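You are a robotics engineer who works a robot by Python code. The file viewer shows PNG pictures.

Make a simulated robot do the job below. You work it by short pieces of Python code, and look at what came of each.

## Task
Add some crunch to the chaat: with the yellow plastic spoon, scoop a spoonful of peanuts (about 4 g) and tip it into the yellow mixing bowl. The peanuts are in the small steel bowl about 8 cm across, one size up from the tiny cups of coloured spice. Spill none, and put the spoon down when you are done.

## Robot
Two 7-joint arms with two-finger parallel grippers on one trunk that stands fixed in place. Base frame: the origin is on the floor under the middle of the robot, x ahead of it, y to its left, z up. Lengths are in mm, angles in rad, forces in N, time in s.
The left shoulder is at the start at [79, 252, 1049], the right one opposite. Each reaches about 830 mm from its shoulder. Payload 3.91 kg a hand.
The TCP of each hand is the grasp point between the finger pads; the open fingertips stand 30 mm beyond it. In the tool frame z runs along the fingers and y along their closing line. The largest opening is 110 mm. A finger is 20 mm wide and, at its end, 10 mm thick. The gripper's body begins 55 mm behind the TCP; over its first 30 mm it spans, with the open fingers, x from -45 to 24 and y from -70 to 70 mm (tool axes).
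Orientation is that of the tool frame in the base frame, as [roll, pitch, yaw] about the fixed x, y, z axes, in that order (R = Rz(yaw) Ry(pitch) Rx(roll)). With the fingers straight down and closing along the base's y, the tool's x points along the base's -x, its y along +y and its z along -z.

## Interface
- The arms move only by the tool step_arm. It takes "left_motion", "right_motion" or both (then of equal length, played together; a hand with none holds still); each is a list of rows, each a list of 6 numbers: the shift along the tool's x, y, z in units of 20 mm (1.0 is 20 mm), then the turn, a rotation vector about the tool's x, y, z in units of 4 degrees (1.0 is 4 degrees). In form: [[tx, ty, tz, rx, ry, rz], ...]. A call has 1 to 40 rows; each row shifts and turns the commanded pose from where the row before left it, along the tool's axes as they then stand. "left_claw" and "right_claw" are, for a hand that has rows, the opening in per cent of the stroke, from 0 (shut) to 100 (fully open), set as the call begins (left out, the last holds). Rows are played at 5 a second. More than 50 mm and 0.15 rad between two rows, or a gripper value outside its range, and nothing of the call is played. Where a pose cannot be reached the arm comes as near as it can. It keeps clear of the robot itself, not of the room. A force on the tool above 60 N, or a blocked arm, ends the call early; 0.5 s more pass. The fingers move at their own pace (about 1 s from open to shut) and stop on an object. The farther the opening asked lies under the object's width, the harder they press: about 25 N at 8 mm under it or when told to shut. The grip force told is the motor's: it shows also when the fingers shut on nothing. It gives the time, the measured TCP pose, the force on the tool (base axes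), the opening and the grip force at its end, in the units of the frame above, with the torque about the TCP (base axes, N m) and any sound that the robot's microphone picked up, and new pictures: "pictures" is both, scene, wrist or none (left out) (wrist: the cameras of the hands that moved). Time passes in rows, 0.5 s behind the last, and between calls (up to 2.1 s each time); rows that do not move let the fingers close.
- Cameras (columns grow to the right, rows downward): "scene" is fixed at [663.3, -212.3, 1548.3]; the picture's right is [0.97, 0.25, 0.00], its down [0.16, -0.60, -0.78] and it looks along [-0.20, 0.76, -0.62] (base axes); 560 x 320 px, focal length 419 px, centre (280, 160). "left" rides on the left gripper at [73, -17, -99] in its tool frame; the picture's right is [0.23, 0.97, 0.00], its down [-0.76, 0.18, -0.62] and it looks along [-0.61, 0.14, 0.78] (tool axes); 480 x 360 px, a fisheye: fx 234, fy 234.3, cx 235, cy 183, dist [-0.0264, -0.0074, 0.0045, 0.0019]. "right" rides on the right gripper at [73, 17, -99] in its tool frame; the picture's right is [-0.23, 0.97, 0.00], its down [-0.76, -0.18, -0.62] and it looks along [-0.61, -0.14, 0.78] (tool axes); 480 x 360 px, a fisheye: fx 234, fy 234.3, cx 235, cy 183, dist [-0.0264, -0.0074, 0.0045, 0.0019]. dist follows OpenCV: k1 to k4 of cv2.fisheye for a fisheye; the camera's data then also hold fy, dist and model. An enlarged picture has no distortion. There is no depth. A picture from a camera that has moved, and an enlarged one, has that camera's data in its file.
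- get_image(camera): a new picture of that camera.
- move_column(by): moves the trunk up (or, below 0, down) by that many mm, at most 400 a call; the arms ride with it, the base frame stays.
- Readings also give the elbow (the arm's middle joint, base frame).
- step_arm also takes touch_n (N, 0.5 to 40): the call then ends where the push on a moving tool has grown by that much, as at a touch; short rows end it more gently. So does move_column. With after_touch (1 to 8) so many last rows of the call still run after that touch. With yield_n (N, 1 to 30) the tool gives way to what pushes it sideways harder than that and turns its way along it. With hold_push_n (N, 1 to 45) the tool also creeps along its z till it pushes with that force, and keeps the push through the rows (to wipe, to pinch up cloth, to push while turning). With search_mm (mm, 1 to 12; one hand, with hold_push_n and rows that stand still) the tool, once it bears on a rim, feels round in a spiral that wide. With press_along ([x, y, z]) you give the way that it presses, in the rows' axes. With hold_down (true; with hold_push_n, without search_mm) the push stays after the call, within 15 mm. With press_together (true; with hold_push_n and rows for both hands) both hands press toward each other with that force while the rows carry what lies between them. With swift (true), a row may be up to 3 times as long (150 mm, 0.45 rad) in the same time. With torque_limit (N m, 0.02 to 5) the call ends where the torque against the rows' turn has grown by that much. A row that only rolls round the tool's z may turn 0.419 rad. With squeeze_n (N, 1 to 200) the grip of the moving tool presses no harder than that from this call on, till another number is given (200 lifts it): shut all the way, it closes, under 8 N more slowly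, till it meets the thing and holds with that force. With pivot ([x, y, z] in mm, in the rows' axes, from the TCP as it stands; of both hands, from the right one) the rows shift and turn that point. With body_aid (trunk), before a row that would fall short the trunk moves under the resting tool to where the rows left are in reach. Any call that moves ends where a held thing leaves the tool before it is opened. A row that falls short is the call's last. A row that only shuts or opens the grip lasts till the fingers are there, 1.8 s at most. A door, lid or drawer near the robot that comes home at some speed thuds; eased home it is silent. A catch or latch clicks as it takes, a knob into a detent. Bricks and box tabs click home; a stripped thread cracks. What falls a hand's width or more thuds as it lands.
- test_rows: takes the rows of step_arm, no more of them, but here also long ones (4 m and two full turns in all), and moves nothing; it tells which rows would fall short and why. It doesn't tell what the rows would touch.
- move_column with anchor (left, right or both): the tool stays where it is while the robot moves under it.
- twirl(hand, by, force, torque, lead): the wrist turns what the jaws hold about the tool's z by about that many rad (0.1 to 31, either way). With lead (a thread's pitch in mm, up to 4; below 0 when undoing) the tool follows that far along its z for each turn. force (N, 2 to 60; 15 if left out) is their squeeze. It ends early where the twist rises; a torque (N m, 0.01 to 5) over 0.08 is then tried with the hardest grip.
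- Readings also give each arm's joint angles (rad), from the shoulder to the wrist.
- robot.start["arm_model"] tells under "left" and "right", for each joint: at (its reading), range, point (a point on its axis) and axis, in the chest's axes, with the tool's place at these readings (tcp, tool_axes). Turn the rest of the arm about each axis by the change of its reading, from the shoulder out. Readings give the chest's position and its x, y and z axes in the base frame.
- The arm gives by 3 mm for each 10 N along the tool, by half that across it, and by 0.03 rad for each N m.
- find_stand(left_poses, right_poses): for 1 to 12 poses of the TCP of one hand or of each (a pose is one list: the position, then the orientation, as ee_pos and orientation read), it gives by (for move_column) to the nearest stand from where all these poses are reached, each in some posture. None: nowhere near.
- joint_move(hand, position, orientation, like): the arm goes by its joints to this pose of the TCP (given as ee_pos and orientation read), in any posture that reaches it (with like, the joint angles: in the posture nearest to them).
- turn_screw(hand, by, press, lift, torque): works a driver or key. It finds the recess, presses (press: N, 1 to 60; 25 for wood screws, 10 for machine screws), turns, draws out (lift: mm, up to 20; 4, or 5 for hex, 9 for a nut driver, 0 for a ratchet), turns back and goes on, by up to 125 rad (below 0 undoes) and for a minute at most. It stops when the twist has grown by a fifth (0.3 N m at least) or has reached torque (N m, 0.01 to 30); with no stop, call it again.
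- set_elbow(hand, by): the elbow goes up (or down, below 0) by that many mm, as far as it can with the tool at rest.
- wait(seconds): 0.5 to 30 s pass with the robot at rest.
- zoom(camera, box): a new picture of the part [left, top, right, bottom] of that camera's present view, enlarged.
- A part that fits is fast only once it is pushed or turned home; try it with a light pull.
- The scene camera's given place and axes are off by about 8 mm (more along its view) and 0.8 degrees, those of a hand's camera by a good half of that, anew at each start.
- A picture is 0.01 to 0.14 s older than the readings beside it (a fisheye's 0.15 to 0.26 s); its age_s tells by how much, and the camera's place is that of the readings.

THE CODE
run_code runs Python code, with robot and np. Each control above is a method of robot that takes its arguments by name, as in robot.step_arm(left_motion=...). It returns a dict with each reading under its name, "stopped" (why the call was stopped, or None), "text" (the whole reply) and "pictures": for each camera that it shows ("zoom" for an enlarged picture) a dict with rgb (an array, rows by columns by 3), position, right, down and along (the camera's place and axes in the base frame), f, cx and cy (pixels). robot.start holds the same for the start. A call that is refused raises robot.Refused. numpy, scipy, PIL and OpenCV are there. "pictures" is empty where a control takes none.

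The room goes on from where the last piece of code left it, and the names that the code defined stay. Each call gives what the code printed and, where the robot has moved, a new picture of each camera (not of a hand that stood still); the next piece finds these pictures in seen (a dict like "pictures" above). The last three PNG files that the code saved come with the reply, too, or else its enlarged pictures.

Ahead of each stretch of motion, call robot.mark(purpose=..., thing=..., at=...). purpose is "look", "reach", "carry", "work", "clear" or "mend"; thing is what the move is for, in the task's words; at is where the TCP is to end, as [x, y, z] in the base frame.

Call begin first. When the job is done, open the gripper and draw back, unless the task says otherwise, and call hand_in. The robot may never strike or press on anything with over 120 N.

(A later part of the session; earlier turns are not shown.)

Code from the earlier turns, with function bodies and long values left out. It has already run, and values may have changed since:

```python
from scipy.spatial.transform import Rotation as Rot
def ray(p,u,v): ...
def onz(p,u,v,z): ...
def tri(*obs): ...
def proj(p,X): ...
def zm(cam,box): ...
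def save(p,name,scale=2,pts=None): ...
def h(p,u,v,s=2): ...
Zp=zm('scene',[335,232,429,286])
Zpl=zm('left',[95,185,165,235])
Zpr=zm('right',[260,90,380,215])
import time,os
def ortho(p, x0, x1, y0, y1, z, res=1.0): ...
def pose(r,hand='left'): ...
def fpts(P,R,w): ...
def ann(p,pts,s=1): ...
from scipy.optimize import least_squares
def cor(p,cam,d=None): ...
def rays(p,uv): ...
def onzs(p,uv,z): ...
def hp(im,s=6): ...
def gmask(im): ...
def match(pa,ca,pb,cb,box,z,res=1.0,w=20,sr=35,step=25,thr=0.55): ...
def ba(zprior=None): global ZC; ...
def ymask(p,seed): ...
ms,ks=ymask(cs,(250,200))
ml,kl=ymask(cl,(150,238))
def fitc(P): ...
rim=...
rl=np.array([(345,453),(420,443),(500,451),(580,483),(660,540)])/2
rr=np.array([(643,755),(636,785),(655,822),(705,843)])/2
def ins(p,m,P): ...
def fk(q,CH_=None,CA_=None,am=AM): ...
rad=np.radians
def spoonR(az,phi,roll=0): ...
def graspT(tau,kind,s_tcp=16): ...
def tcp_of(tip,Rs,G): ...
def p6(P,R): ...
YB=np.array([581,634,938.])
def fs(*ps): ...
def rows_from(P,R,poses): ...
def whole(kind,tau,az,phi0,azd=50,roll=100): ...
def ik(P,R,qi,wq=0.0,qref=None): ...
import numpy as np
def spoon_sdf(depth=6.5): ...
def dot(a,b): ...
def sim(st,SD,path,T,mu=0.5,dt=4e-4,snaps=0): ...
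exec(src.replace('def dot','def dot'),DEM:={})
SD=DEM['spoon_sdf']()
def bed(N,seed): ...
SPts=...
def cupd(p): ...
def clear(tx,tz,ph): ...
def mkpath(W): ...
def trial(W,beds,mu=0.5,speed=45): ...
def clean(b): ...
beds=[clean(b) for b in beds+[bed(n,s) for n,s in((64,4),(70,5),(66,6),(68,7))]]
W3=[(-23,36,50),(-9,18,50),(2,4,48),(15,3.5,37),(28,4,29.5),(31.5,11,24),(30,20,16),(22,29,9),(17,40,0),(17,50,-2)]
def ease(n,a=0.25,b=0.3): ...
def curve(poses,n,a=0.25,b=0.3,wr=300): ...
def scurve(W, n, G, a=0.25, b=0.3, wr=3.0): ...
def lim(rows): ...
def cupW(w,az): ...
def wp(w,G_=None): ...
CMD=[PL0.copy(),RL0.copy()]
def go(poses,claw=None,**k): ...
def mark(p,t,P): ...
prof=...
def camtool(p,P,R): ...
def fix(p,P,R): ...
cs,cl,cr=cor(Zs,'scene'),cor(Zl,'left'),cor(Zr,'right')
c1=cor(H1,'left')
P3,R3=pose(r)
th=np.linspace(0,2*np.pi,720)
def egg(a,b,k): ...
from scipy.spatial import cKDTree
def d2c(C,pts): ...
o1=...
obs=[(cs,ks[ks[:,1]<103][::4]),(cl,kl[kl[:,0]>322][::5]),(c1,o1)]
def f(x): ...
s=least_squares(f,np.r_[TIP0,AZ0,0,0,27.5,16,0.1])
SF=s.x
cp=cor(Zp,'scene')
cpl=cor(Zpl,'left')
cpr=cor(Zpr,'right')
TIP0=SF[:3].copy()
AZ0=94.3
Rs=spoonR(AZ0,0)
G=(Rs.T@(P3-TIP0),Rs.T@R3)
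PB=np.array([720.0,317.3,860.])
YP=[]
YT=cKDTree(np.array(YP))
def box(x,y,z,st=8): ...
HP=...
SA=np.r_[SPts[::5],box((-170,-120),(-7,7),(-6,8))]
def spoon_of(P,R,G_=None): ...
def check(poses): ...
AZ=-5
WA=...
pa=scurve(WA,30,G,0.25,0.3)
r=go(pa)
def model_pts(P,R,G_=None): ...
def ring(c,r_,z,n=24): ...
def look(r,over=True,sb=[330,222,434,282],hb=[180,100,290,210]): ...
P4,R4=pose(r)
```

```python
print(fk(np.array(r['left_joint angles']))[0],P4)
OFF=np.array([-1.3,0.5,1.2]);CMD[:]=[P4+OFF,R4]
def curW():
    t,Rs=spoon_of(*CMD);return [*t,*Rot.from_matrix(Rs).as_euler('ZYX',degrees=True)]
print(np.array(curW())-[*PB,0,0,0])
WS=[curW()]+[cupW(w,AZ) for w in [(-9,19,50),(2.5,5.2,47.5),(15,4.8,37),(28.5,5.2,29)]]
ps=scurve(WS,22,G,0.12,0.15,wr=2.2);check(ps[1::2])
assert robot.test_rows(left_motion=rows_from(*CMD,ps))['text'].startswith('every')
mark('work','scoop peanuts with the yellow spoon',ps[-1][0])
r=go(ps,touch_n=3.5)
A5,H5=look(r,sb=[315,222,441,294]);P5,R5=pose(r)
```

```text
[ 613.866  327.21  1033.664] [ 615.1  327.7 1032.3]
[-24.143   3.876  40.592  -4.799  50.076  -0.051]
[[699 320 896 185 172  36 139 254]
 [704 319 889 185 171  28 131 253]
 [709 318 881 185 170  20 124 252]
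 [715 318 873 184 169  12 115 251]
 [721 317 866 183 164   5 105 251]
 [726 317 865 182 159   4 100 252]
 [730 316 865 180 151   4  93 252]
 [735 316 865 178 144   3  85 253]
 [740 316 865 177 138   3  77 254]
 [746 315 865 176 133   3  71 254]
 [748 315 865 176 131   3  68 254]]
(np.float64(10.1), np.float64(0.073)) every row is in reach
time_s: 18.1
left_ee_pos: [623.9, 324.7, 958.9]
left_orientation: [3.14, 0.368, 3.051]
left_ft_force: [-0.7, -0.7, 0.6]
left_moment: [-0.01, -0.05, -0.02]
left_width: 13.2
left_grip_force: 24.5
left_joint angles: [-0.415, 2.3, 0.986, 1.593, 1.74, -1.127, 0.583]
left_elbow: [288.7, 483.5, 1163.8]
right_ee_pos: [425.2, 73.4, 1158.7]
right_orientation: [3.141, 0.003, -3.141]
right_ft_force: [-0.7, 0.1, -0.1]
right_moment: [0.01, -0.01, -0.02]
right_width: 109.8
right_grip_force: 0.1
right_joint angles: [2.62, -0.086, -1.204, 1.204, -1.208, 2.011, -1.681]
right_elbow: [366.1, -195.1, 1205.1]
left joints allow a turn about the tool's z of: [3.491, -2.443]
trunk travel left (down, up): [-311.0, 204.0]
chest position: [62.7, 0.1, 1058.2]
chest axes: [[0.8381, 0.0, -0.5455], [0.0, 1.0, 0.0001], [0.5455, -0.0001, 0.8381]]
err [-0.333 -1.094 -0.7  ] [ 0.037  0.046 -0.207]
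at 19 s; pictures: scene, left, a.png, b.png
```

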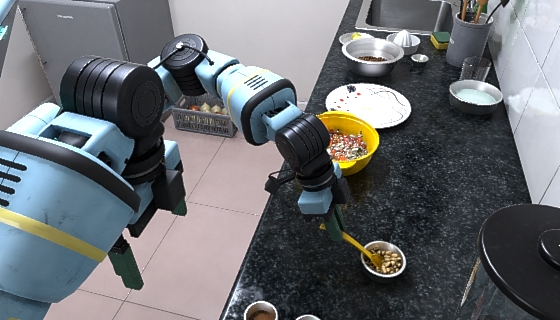

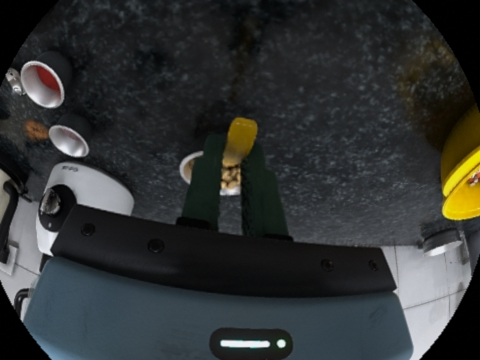

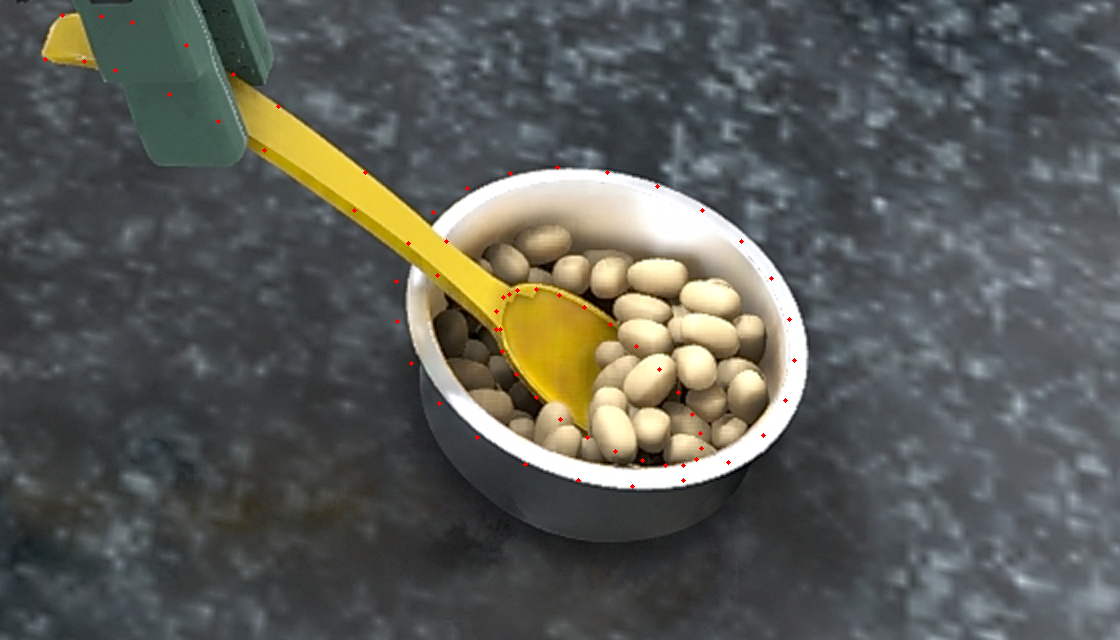

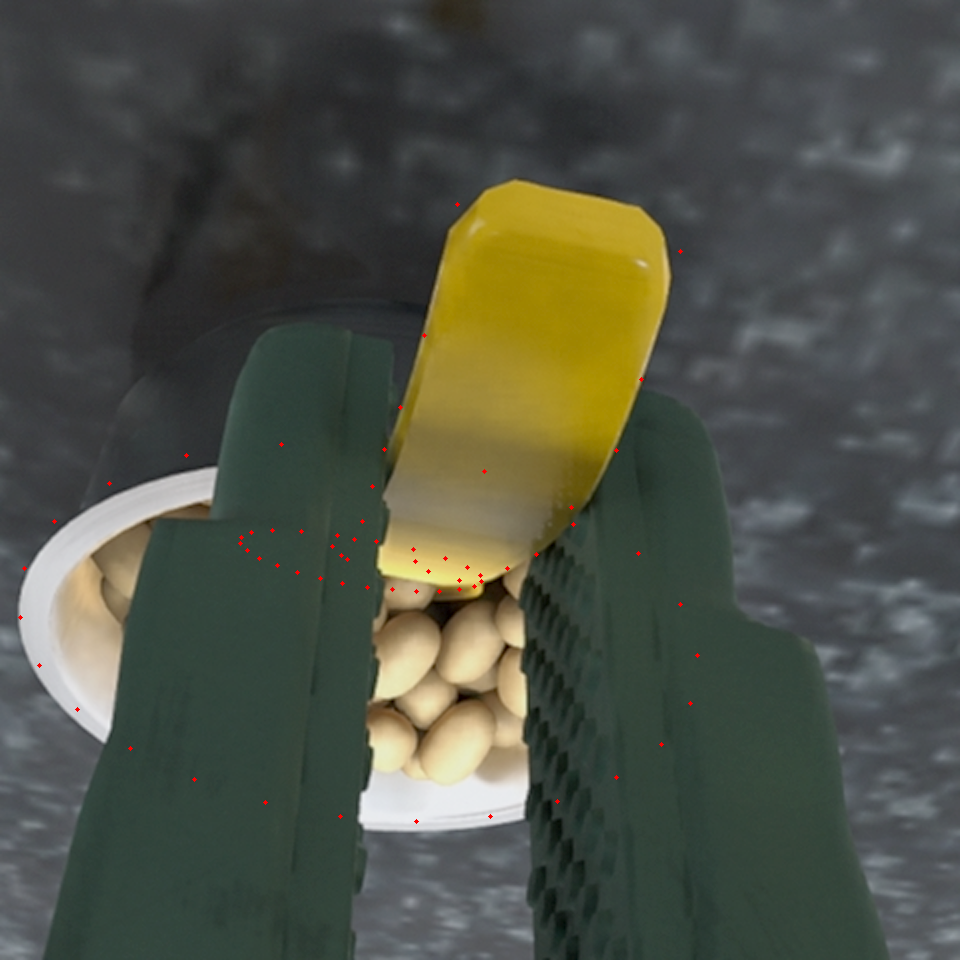

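```python
a5,h5=cor(A5,'scene'),cor(H5,'left')
for s_,h_ in (((708,334),(457,742)),((650,380),(405,655)),((643,338),(470,642)),((694,366),(385,740))):
    X_,e=tri(h(a5,*s_),h(h5,*h_));print(X_-PB,e)
c,r_,e=fitc(onzs(a5,np.array([(405,300),(445,212),(570,168),(700,198),(780,268),(807,355),(770,445),(640,489),(500,450),(425,375)])/2,895.1));print(c,r_,e)
print(fitc(onzs(h5,np.array([(18,612),(50,540),(130,490),(215,466),(50,690),(105,742),(420,831),(520,818)])/2,895.1)))
def runW(b,W,mu,speed=40):
    f,L=mkpath(W);ts=np.linspace(0,1,400);F=f(ts)
    return DEM['sim'](b,SD,lambda t:(np.interp(t*1.05,ts,F[:,0]),np.interp(t*1.05,ts,F[:,1]),rad(np.interp(t*1.05,ts,F[:,2]))),L/speed,mu=mu,snaps=40)
t=time.time()
mids=[(runW(b,[(-26,40,50),(-12,19,50),(0,5.2,47.5),(12,4.8,37),(25.5,5.5,29)],mu,60)[0],mu) for b in beds for mu in (0.4,0.8)]
print([m[0][0][:,2].max().round() for m in mids],time.time()-t)
def lift_eval(W):
    o=[]
    for b,mu in mids:
        (x,u),sn=runW(b,W,mu);k=np.concatenate([s[0] for s in sn]);k=k[k[:,2]>35]
        o.append((int((x[:,2]>38).sum()),int((np.hypot(x[:,0],x[:,1])>42).sum()),int(np.hypot(k[:,0],k[:,1]).max())))
    print(np.array(o).T,np.mean(o,0),round(time.time()-t))
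L1=[(25.5,5.5,29),(31.5,11,24),(30,20,16),(22,29,9),(17,40,0),(17,50,-2)]
L2=[(25.5,5.5,29),(31.5,10,24.5),(32,21,15),(26,31,7.5),(18,41,0),(17,50,-2)]
lift_eval(L1);lift_eval(L2)
```

```text
[26.318 12.742 27.189] [3.09, 3.09]
[15.978  3.508 20.076] [3.66, 3.66]
[13.143 13.066 19.717] [2.18, 2.18]
[23.893  2.278 29.271] [3.65, 3.65]
[722.594 317.528] 42.84773765146123 0.397797310659269
(array([722.965, 317.091]), np.float64(42.278972162251264), np.float64(0.21287202706023334))
[np.float64(23.0), np.float64(23.0), np.float64(27.0), np.float64(26.0), np.float64(26.0), np.float64(27.0), np.float64(21.0), np.float64(26.0), np.float64(23.0), np.float64(22.0), np.float64(26.0), np.float64(30.0), np.float64(24.0), np.float64(25.0), np.float64(26.0), np.float64(27.0)] 17.08195662498474
[[ 8  7  7  7 10  7  5  9  7  6  6  6  6  8  7  8]
 [ 0  0  0  0  0  0  0  1  0  0  0  0  0  0  0  0]
 [18 16 21 13 18 16 13 21 16 14 26 13 16 15 16 18]] [ 7.125  0.062 16.875] 36
[[ 8  7  5  7  9  7  6  9  7  6  7  8  7  9  8  8]
 [ 0  0  0  0  0  0  0  1  0  0  0  0  0  0  0  0]
 [28 16 17 17 34 16 20 20 23 15 26 24 18 22 17 23]] [ 7.375  0.062 21.   ] 54
at 19 s; pictures: none, as the robot has not moved
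```

```python
PB0=PB.copy();PB=np.array([722.8,317.3,860.])
SPts[SPts[:,0]<-54,2]-=1.2
LW=[(31.5,10.5,24.7),(31,20,16.5),(24.5,29.5,9.5),(18.5,40,2.5),(17.5,47,-1)]
f_,_=mkpath([(25.5,5.5,29)]+LW);print([clear(*w) for w in f_(np.linspace(0,1,15))])
CMD[:]=[P5+[0,0,0.4],R5];print(np.array(curW())-[*PB,0,0,0])
pl=scurve([curW()]+[cupW(w,AZ) for w in LW],22,G,0.15,0.3,wr=2.2);print(lim(rows_from(*CMD,pl)))
assert robot.test_rows(left_motion=rows_from(*CMD,pl))['text'].startswith('every')
mark('work','scoop peanuts with the yellow spoon',pl[-1][0])
r=go(pl,touch_n=3.5)
A6,H6=look(r,False,sb=[335,222,430,286],hb=[195,140,265,210]);P6,R6=pose(r)
```

```text
[(2.3, 2.7), (4.0, 4.6), (4.6, 4.1), (4.0, 4.3), (3.2, 4.8), (2.7, 5.4), (2.4, 6.5), (1.9, 7.0), (1.6, 7.0), (1.6, 7.0), (1.8, 7.0), (2.4, 7.0), (3.4, 7.0), (5.0, 15.0), (7.0, 16.1)]
[25.142 -3.966  4.793 -5.189 29.049  0.037]
(np.float64(3.9), np.float64(0.033))
time_s: 26.6
left_ee_pos: [584.9, 329.3, 925.5]
left_orientation: [3.139, 0.889, 3.05]
left_ft_force: [-0.1, -0.1, -0.4]
left_moment: [0.02, -0.02, 0.0]
left_width: 13.2
left_grip_force: 25.3
left_joint angles: [-0.433, 1.977, 0.899, 2.105, 0.841, -0.812, 1.201]
left_elbow: [220.0, 549.6, 1116.5]
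right_ee_pos: [425.5, 73.4, 1158.6]
right_orientation: [3.141, 0.003, -3.141]
right_ft_force: [-1.1, 0.9, -0.2]
right_moment: [-0.04, 0.03, -0.01]
right_width: 109.8
right_grip_force: 0.0
right_joint angles: [2.62, -0.086, -1.204, 1.204, -1.208, 2.011, -1.681]
right_elbow: [366.1, -195.1, 1205.1]
left joints allow a turn about the tool's z of: [5.236, -1.92]
trunk travel left (down, up): [-311.0, 204.0]
chest position: [62.9, 0.2, 1058.2]
chest axes: [[0.838, 0.0, -0.5457], [0.0, 1.0, 0.0], [0.5457, 0.0, 0.838]]
err [-0.79  -0.111 -0.931] [ 0.09   0.191 -0.202]
at 27 s; pictures: scene, left, a.png, b.png
```

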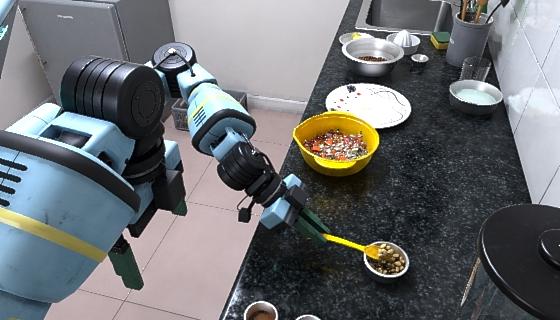

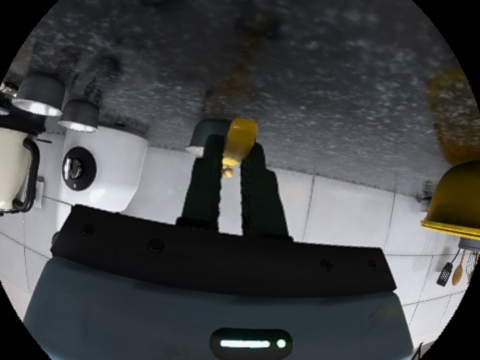

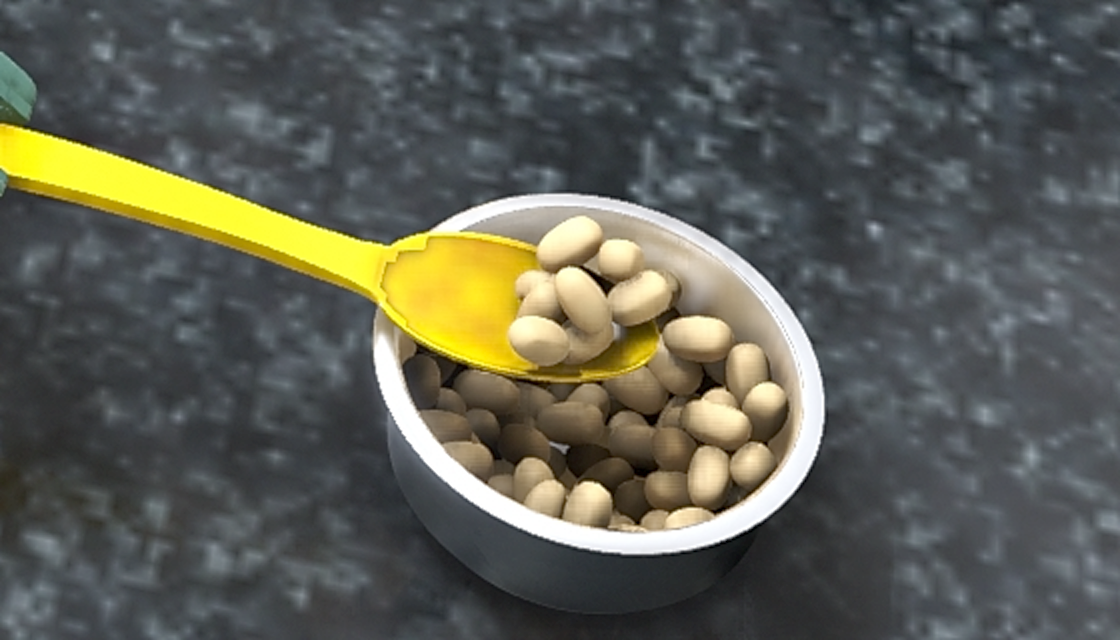

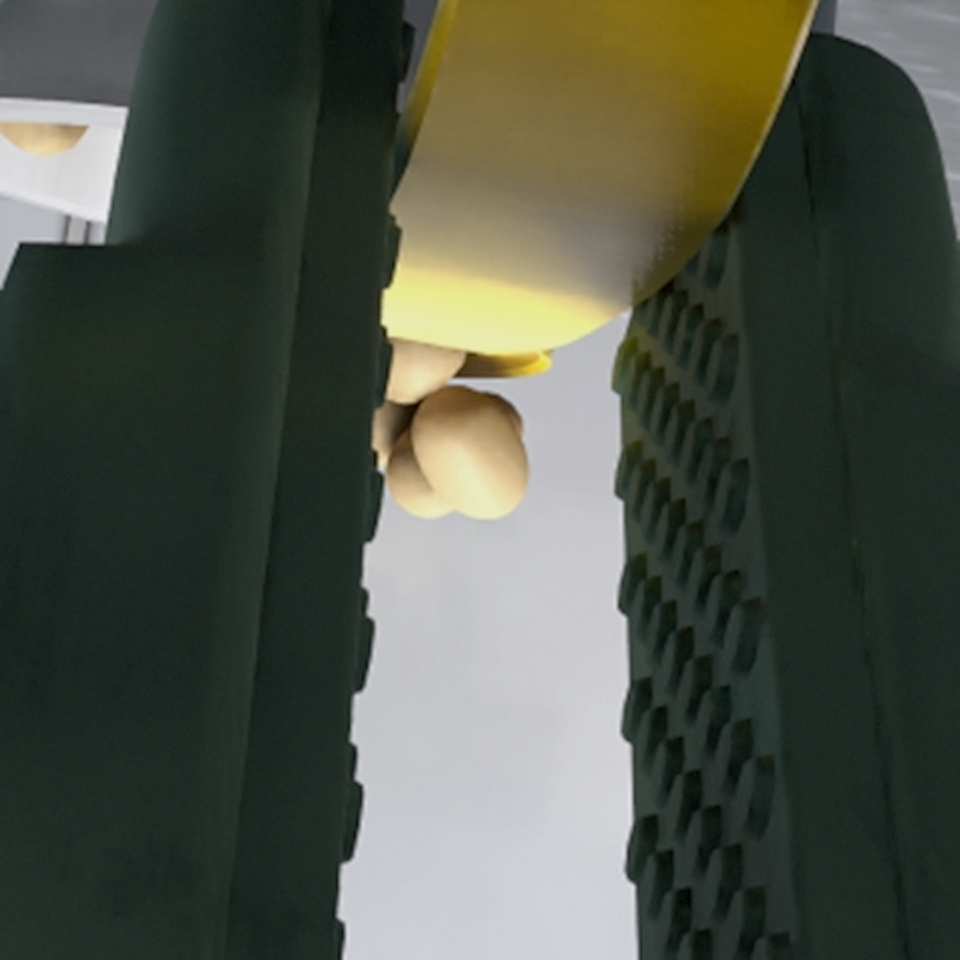

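```python
A6b=zm('scene',[360,236,400,264]);save(A6b,'a.png',2)
H6b=fix(zm('left',[210,152,250,192]),P6,R6);save(H6b,'b.png',1.5)
save(ann(cor(A6,'scene'),np.r_[model_pts(P6,R6),ring(PB,42.3,895.1)],2),'c.png',1)
t6,Rs6=spoon_of(P6,R6);a6,h6=cor(A6,'scene'),cor(H6,'left')
for s_ in ((570,243),(620,260),(640,297),(582,297),(533,287),(545,305)):
    for h_ in ((470,452),(432,470),(415,355),(370,420)):
        X_,e=tri(h(a6,*s_),h(h6,*h_))
        if e[0]<1.5: print(s_,h_,Rs6.T@(X_-t6),e)
```

```text
(570, 243) (470, 452) [-20.826  12.743   8.645] [0.75, 0.75]
(570, 243) (432, 470) [-20.792  10.201  10.943] [1.17, 1.17]
(620, 260) (470, 452) [-11.22   13.371   7.561] [0.21, 0.21]
(620, 260) (432, 470) [-11.222  10.733   9.948] [0.64, 0.64]
(640, 297) (370, 420) [-6.294  5.451  6.548] [1.06, 1.06]
(582, 297) (415, 355) [-16.635   7.141   1.031] [0.62, 0.62]
(582, 297) (370, 420) [-16.62    3.663   6.513] [0.27, 0.27]
(533, 287) (415, 355) [-25.832   6.162   1.819] [0.37, 0.37]
(533, 287) (370, 420) [-25.752   2.812   7.105] [0.49, 0.49]
(545, 305) (415, 355) [-22.976   5.365   0.645] [0.99, 0.99]
at 27 s; pictures: a.png, b.png, c.png
```

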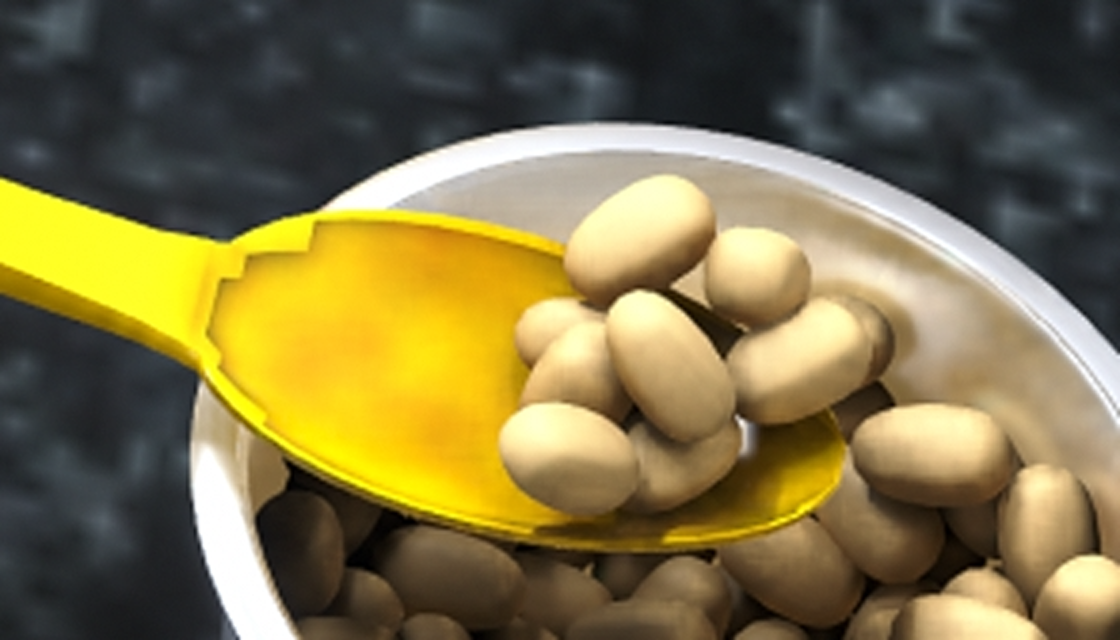

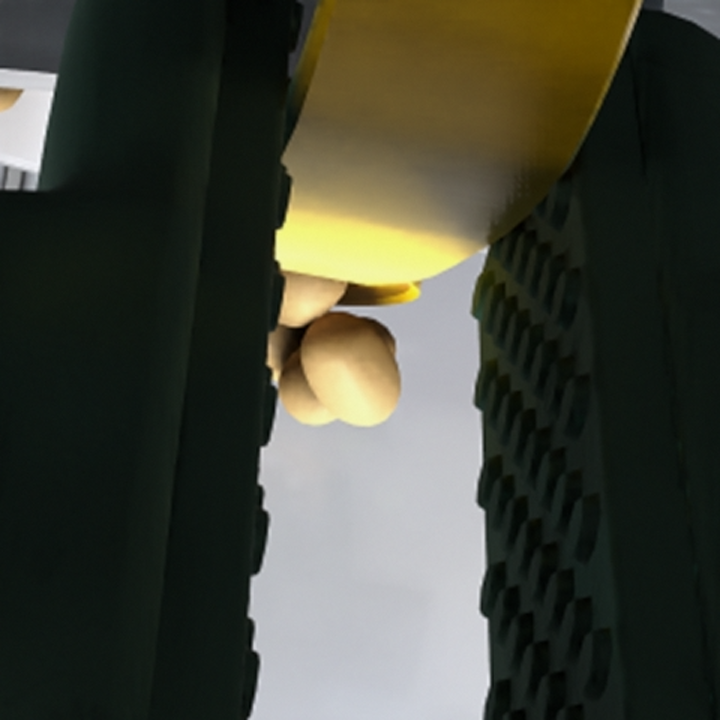

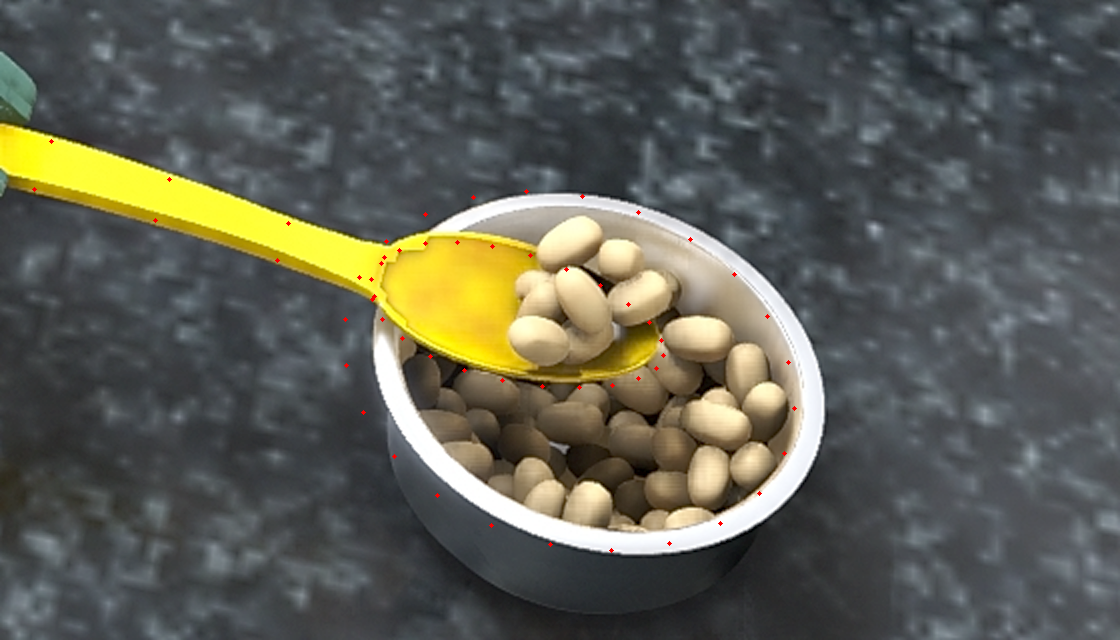

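```python
c,r_,e=fitc(onzs(a6,np.array([(373,340),(470,213),(570,193),(700,230),(790,305),(825,400),(780,503),(640,554),(500,520),(410,440)])/2,895.1));print(c,r_,e)
PB=np.array([*c,860.])
CMD[:]=[P6,R6]
w1=cupW((18,58,-5),AZ);w1[5]=5
w2=cupW((17,72,-10),AZ);w2[5]=10;w2[1]-=2
p7=scurve([curW(),w1,w2],14,G,0.4,0.4,wr=2.2);check(p7[1::2])
mark('carry','spoonful of peanuts',p7[-1][0])
r=go(p7)
A7,H7=look(r,False,sb=[355,222,419,266],hb=[195,140,265,210]);P7,R7=pose(r)
```

```text
[728.543 317.958] 42.32590242802313 0.34171677569234243
[[741 315 907 175 114  37  39 260]
 [744 316 911 174 115  37  39 258]
 [746 316 916 174 116  37  37 256]
 [746 316 921 175 117  36  32 253]
 [746 316 926 176 120  36  26 248]
 [746 315 930 177 122  36  22 245]
 [745 314 932 177 123  35  20 244]]
(np.float64(2.6), np.float64(0.048)) every row is in reach
time_s: 29.8
left_ee_pos: [589.2, 325.5, 926.3]
left_orientation: [2.806, 1.029, 2.8]
left_ft_force: [0.6, -0.6, -0.2]
left_moment: [-0.02, 0.05, 0.01]
left_width: 13.2
left_grip_force: 25.2
left_joint angles: [-0.541, 2.004, 0.937, 2.173, 0.461, -0.955, 1.372]
left_elbow: [233.2, 542.7, 1103.6]
right_ee_pos: [425.5, 73.5, 1158.6]
right_orientation: [3.141, 0.003, -3.141]
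right_ft_force: [-0.4, -0.3, -0.6]
right_moment: [-0.03, 0.0, -0.01]
right_width: 109.8
right_grip_force: 0.0
right_joint angles: [2.62, -0.086, -1.204, 1.206, -1.208, 2.011, -1.681]
right_elbow: [365.4, -196.4, 1208.1]
left joints allow a turn about the tool's z of: [5.236, -1.92]
trunk travel left (down, up): [-311.0, 204.0]
chest position: [62.2, -0.2, 1060.0]
chest axes: [[0.8382, 0.0, -0.5453], [0.0, 1.0, 0.0], [0.5453, 0.0, 0.8382]]
err [-0.329  1.125 -0.311] [-0.083 -0.088  0.224]
at 30 s; pictures: scene, left, a.png, b.png
```

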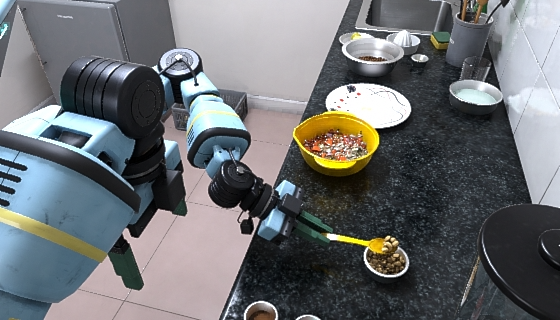

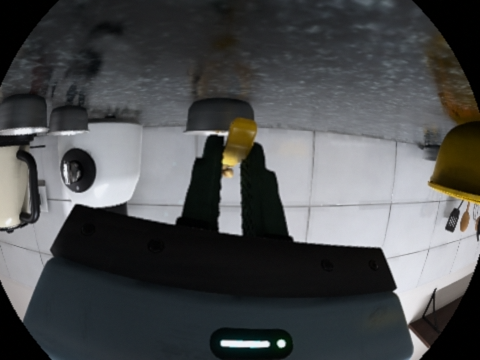

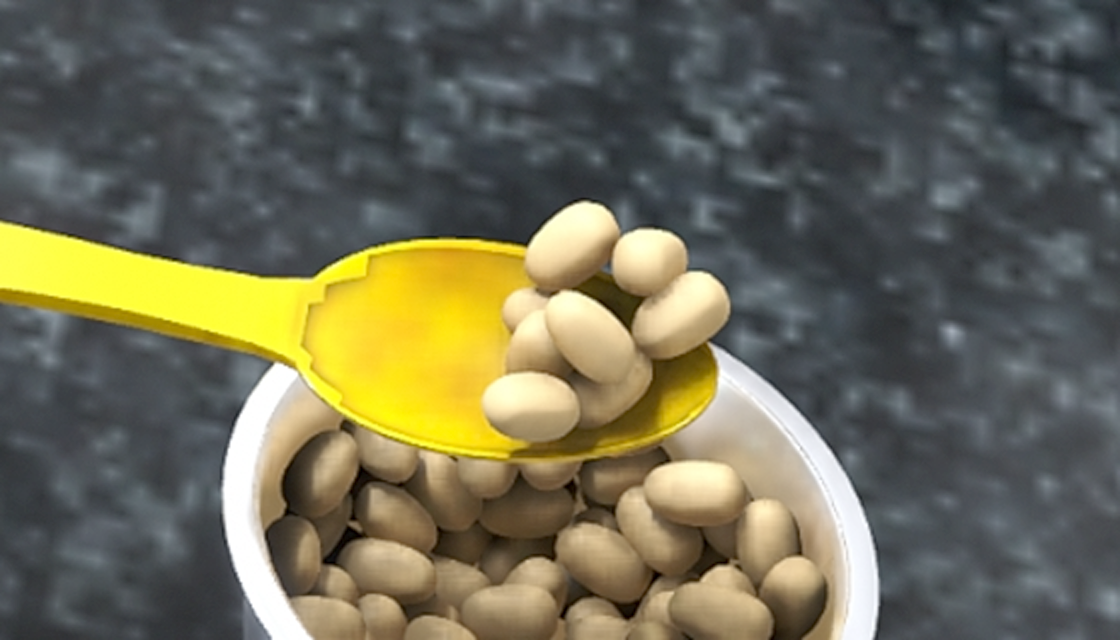

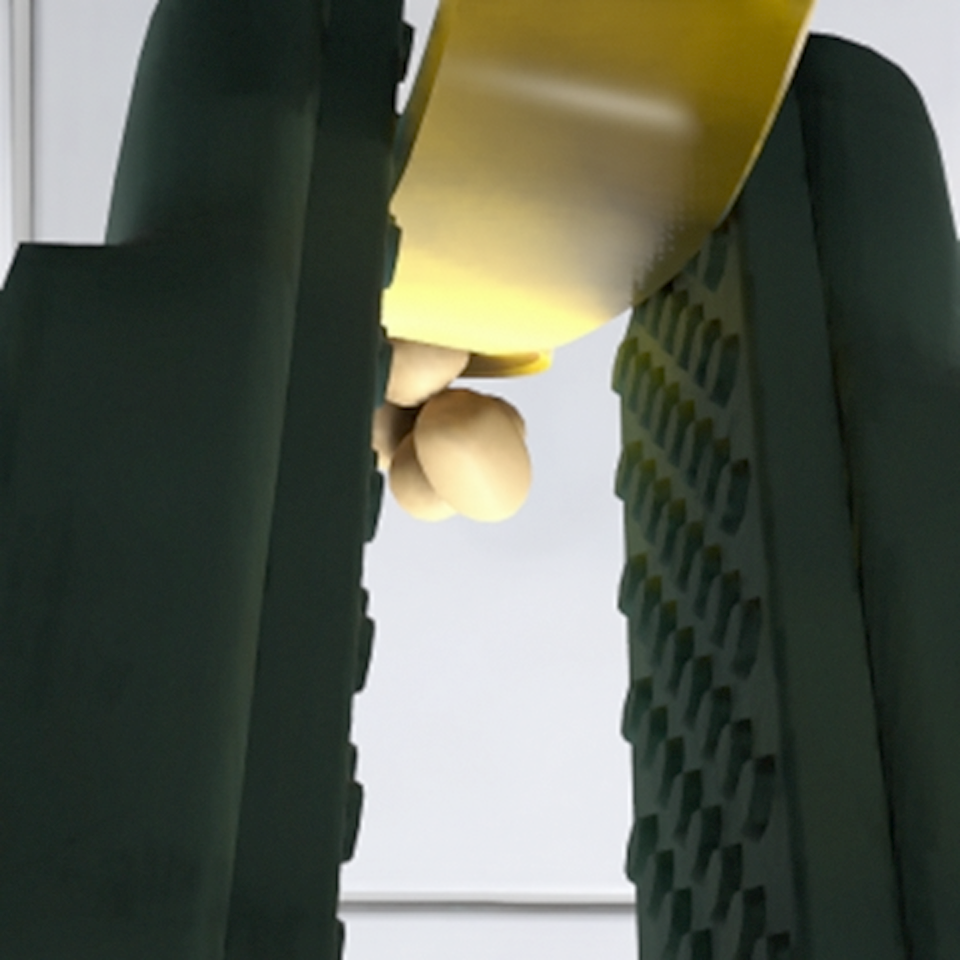

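```python
CMD[:]=[P7,R7]
def overW(z,az,ph,ro,off=(0,0)):
    Rs=spoonR(az,ph,ro);return [*(np.array([YB[0]+off[0],YB[1]+off[1],z])+22*Rs[:,0]),az,ph,ro]
WC=[curW(),[735,345,962,1,-9,9],[690,470,983,22,-8,8],[630,590,985,42,-8,8],overW(978,50,-6,8,(-4,-4))]
pc=scurve(WC,36,G,0.35,0.35,wr=1.0);check(pc[1::3])
T=np.array([spoon_of(*p)[0] for p in [CMD]*2+pc+[pc[-1]]]);print('acc',np.linalg.norm(np.diff(T,2,axis=0),axis=1).max()/0.04)
for ro in (85,-85):
    WD=[WC[-1],overW(952,52,12,8 if ro>0 else 0,(-2,-2)),overW(932,54,27,ro*0.4),overW(926,56,33,ro)]
    pd=scurve(WD,10,G);print(ro,robot.test_rows(left_motion=rows_from(*CMD,pc[2::3]+pd))['text'][:150])
    q=np.array(r['left_joint angles']);qs=[]
    for P,R in pc[2::3]+pd: q,e=ik(P,R,q,0.5);qs.append(q)
    print(qs[11],qs[-1],fk(qs[-1])[2][[3,5]].round())
    sv=CMD[:];CMD[:]=pc[-1];check(pd[1::2]);CMD[:]=sv
```

```text
[[744 318 935 175 122  38  23 245]
 [740 330 950 168 125  55  41 245]
 [732 352 965 156 128  71  59 244]
 [721 387 974 135 120  82  71 247]
 [706 428 980 106  99  89  79 249]
 [691 469 983  73  79  92  83 250]
 [673 507 984  48  62  93  84 251]
 [655 546 985  35  50  94  84 256]
 [634 582 985  33  42  94  85 265]
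 [615 614 984  26  34  95  86 278]
 [599 636 982  22  30  95  89 290]
 [592 646 980  22  27  96  90 296]]
(np.float64(26.5), np.float64(0.118)) every row is in reach
acc 59.47512852778623
85 every row is in reach
[-0.309  1.75   0.961  2.152  0.719 -1.68   1.484] [-0.408  2.337  0.77   1.506  1.162 -1.98   0.296] [[ 296.  477. 1167.]
 [ 573.  366. 1088.]]
[[592 648 956  25  32  91 105 316]
 [592 650 929  30  33  66 110 338]
 [592 650 919  34  31  55 109 319]
 [592 650 915  37  27  50 106 295]
 [591 649 914  38  24  50  94 285]]
(np.float64(22.7), np.float64(0.452)) every row is in reach
-85 every row is in reach
[-0.309  1.75   0.961  2.152  0.719 -1.68   1.484] [-0.179  1.301  1.037  2.076  1.01  -0.92   2.461] [[  47.  579.  992.]
 [ 335.  526. 1088.]]
[[592 648 956  26  33  90 107 323]
 [592 650 930  30  34  68 111 398]
 [592 650 919  33  31  56 108 436]
 [592 650 915  37  27  51 106 446]
 [591 649 914  38  24  50  94 440]]
(np.float64(19.3), np.float64(0.506)) every row is in reach
at 30 s; pictures: scene
```

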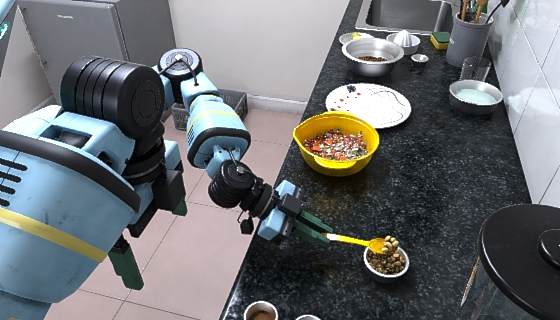

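```python
Y0=zm('scene',[290,112,384,166])
mark('carry','spoonful of peanuts to the yellow mixing bowl',pc[-1][0])
r=go(pc)
A8,H8=look(r,False,sb=[290,102,384,156],hb=[195,140,265,210]);P8,R8=pose(r)
```

```text
time_s: 37.2
left_ee_pos: [494.5, 525.7, 986.0]
left_orientation: [2.901, 0.971, -2.454]
left_ft_force: [-0.6, 0.5, 0.2]
left_moment: [-0.01, 0.01, 0.02]
left_width: 13.2
left_grip_force: 25.4
left_joint angles: [-0.291, 1.752, 0.941, 2.154, 0.719, -1.674, 1.491]
left_elbow: [153.4, 573.2, 1089.9]
right_ee_pos: [425.4, 73.5, 1158.7]
right_orientation: [3.141, 0.003, -3.141]
right_ft_force: [-0.1, 0.0, 1.2]
right_moment: [0.0, -0.02, -0.04]
right_width: 109.8
right_grip_force: 0.0
right_joint angles: [2.618, -0.086, -1.206, 1.206, -1.21, 2.009, -1.681]
right_elbow: [366.6, -196.7, 1208.6]
left joints allow a turn about the tool's z of: [5.061, -1.571]
trunk travel left (down, up): [-311.0, 204.0]
chest position: [62.0, -0.1, 1060.5]
chest axes: [[0.8386, -0.0001, -0.5448], [0.0, 1.0, -0.0001], [0.5448, 0.0, 0.8386]]
err [1.583 0.523 0.063] [ 0.008 -0.317 -0.097]
at 37 s; pictures: scene, left, a.png, b.png
```

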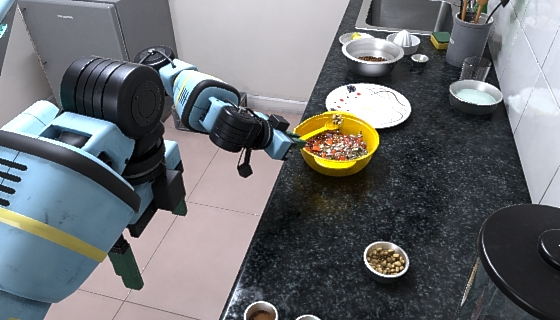

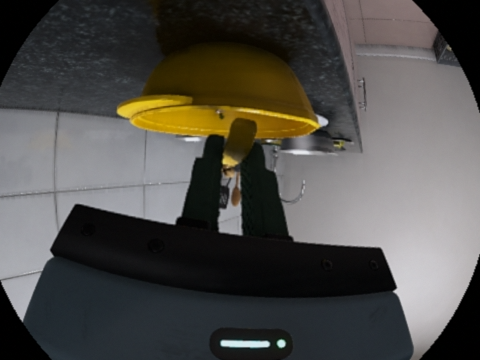

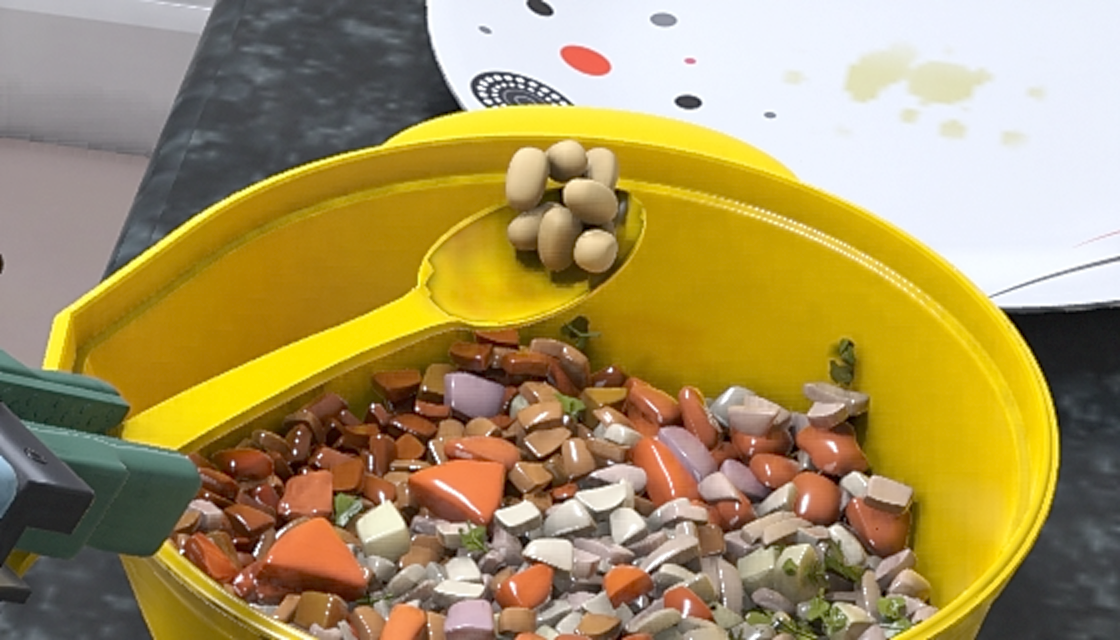

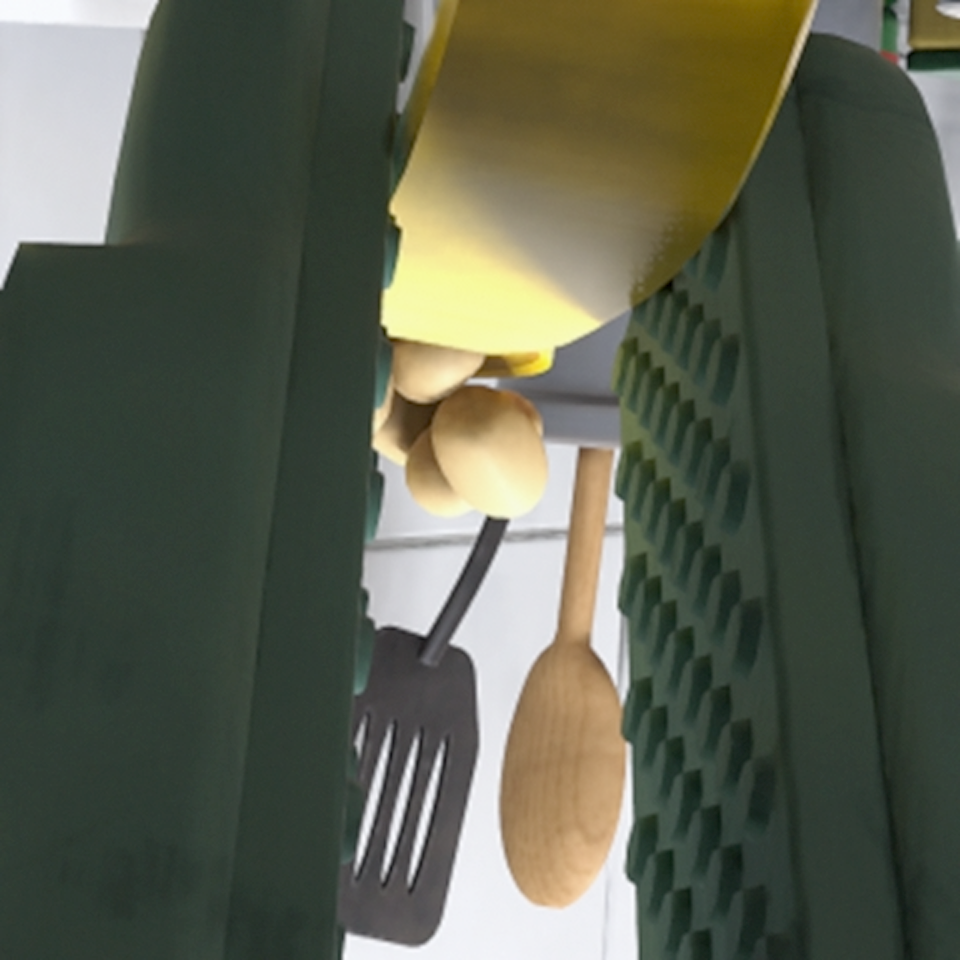

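```python
CMD[:]=[P8,R8]
WD=[curW(),overW(948,52,12,5,(-1,-3)),overW(928,54,27,-22,(3,-4)),overW(926,56,32,-85,(5,-5))]
pd=scurve(WD,22,G,0.2,0.25,wr=1.6);check(pd[1::2]);print(lim(rows_from(*CMD,pd)))
assert lim(rows_from(*CMD,pd))[1]<0.15
mark('work','tip the peanuts into the yellow mixing bowl',pd[-1][0])
r=go(pd)
A9,H9=look(r,False,sb=[290,112,384,166],hb=[160,110,290,240]);P9,R9=pose(r)
```

```text
[[593 647 974  22  27  98  99 300]
 [593 648 958  22  29  91 102 313]
 [593 648 943  23  31  79 106 332]
 [594 647 930  26  34  67 111 366]
 [595 646 920  28  32  58 109 407]
 [596 646 917  30  30  54 108 423]
 [596 645 916  31  30  53 107 432]
 [596 645 915  33  28  51 107 439]
 [596 645 915  34  26  50 104 439]
 [596 644 914  35  23  50  97 438]
 [596 644 914  36  22  50  91 432]]
(np.float64(9.6), np.float64(0.257)) every row is in reach
(np.float64(5.0), np.float64(0.13))
time_s: 41.9
left_ee_pos: [503.8, 547.3, 998.6]
left_orientation: [-2.065, -0.286, -1.24]
left_ft_force: [-0.3, 1.2, 0.4]
left_moment: [-0.02, 0.01, -0.04]
left_width: 13.2
left_grip_force: 25.0
left_joint angles: [-0.243, 1.325, 1.07, 2.093, 0.967, -0.899, 2.517]
left_elbow: [50.6, 582.1, 1002.0]
right_ee_pos: [425.4, 73.5, 1158.7]
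right_orientation: [3.141, 0.003, -3.141]
right_ft_force: [0.0, 0.0, -0.1]
right_moment: [0.03, -0.01, -0.05]
right_width: 109.8
right_grip_force: 0.0
right_joint angles: [2.62, -0.086, -1.204, 1.204, -1.21, 2.011, -1.681]
right_elbow: [367.0, -197.9, 1208.1]
left joints allow a turn about the tool's z of: [5.585, -0.524]
trunk travel left (down, up): [-311.0, 204.0]
chest position: [62.2, -0.2, 1059.9]
chest axes: [[0.8382, 0.0, -0.5453], [0.0, 1.0, 0.0], [0.5453, 0.0, 0.8382]]
err [-1.48  -1.481  0.697] [0.074 0.011 0.08 ]
at 42 s; pictures: scene, left, a.png, b.png
```

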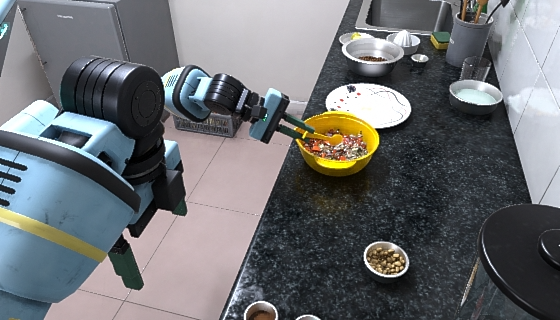

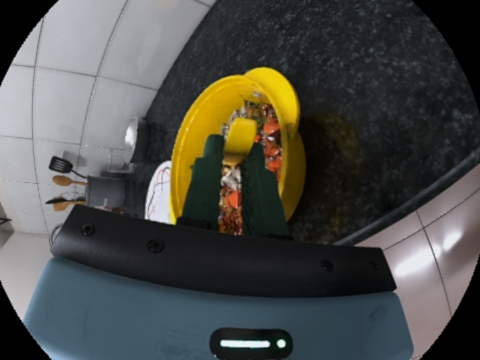

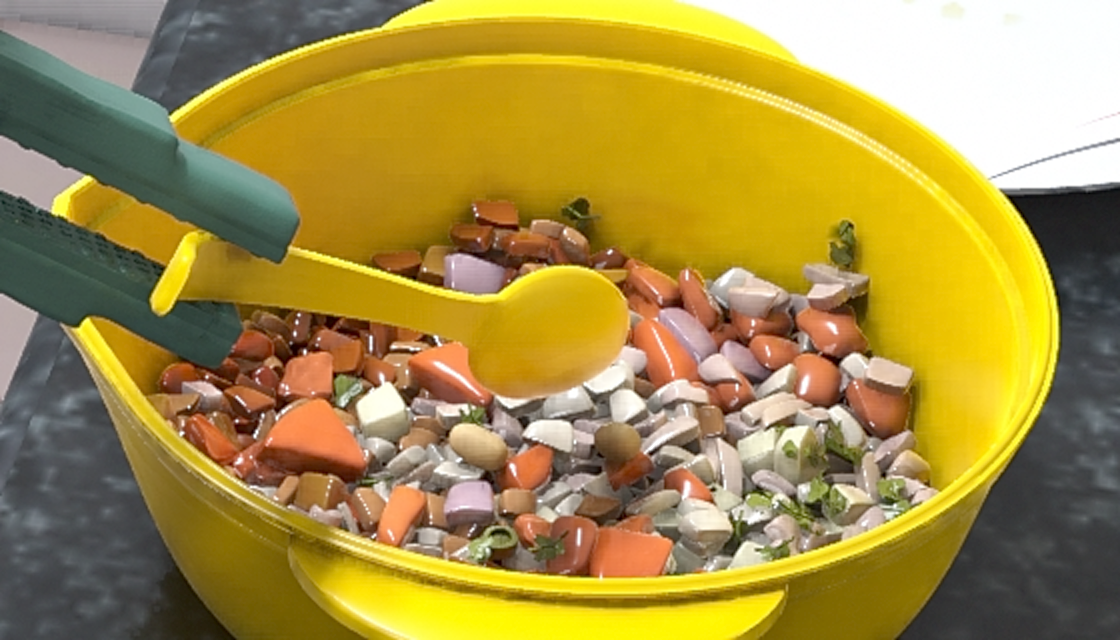

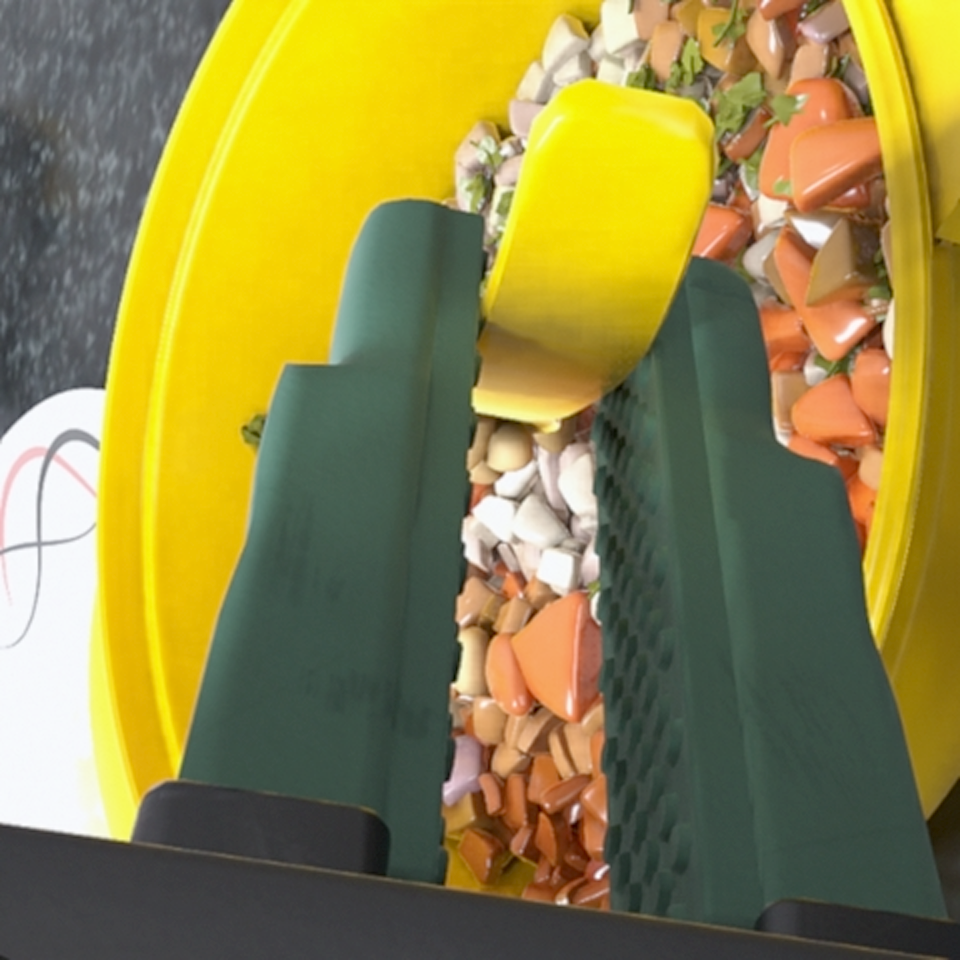

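```python
CMD[:]=[P9,R9]
WB=[curW(),overW(962,59,20,-45,(-2,-5)),[548,625,975,69,8,-8],[472,592,966,85,1,0],[460,588,925,92,0,0],[471,617,889,94.3,0,0],[475,625,874,94.3,0,0]]
pb=scurve(WB,30,G,0.25,0.25,wr=2.2);check(pb)
```

```text
[[595 643 916  36  24  52  93 431]
 [595 644 918  37  25  54  97 433]
 [595 645 922  39  28  58 103 433]
 [594 645 927  41  31  63 110 431]
 [594 646 933  43  35  68 114 427]
 [593 646 939  45  39  74 117 423]
 [592 647 945  46  43  80 120 417]
 [591 647 951  48  46  85 121 408]
 [589 647 955  48  48  90 123 399]
 [586 645 960  49  50  95 124 383]
 [581 643 965  50  55 100 126 360]
 [574 639 969  52  60 104 127 335]
 [565 634 972  50  66 107 128 312]
 [557 629 974  48  72 109 128 292]
 [547 625 975  44  73 110 126 275]
 [536 619 975  39  75 109 123 260]
 [520 612 974  32  80 107 119 244]
 [504 605 972  27  86 105 115 230]
 [489 599 970  24  92 103 111 219]
 [477 594 968  24  95 100 106 211]
 [469 591 963  22  95  95 100 209]
 [464 589 948  14  89  80  84 208]
 [460 588 930  15  84  62  65 205]
 [461 591 917  19  80  48  52 207]
 [465 601 906  14  70  37  41 216]
 [469 611 896  10  63  27  31 227]
 [472 618 887   9  61  19  22 233]
 [473 622 880   6  60  12  15 237]
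 [475 624 876   6  59   7  11 240]
 [475 625 874   7  59   6   9 240]]
(np.float64(19.3), np.float64(0.127)) every row is in reach
at 42 s; pictures: scene
```

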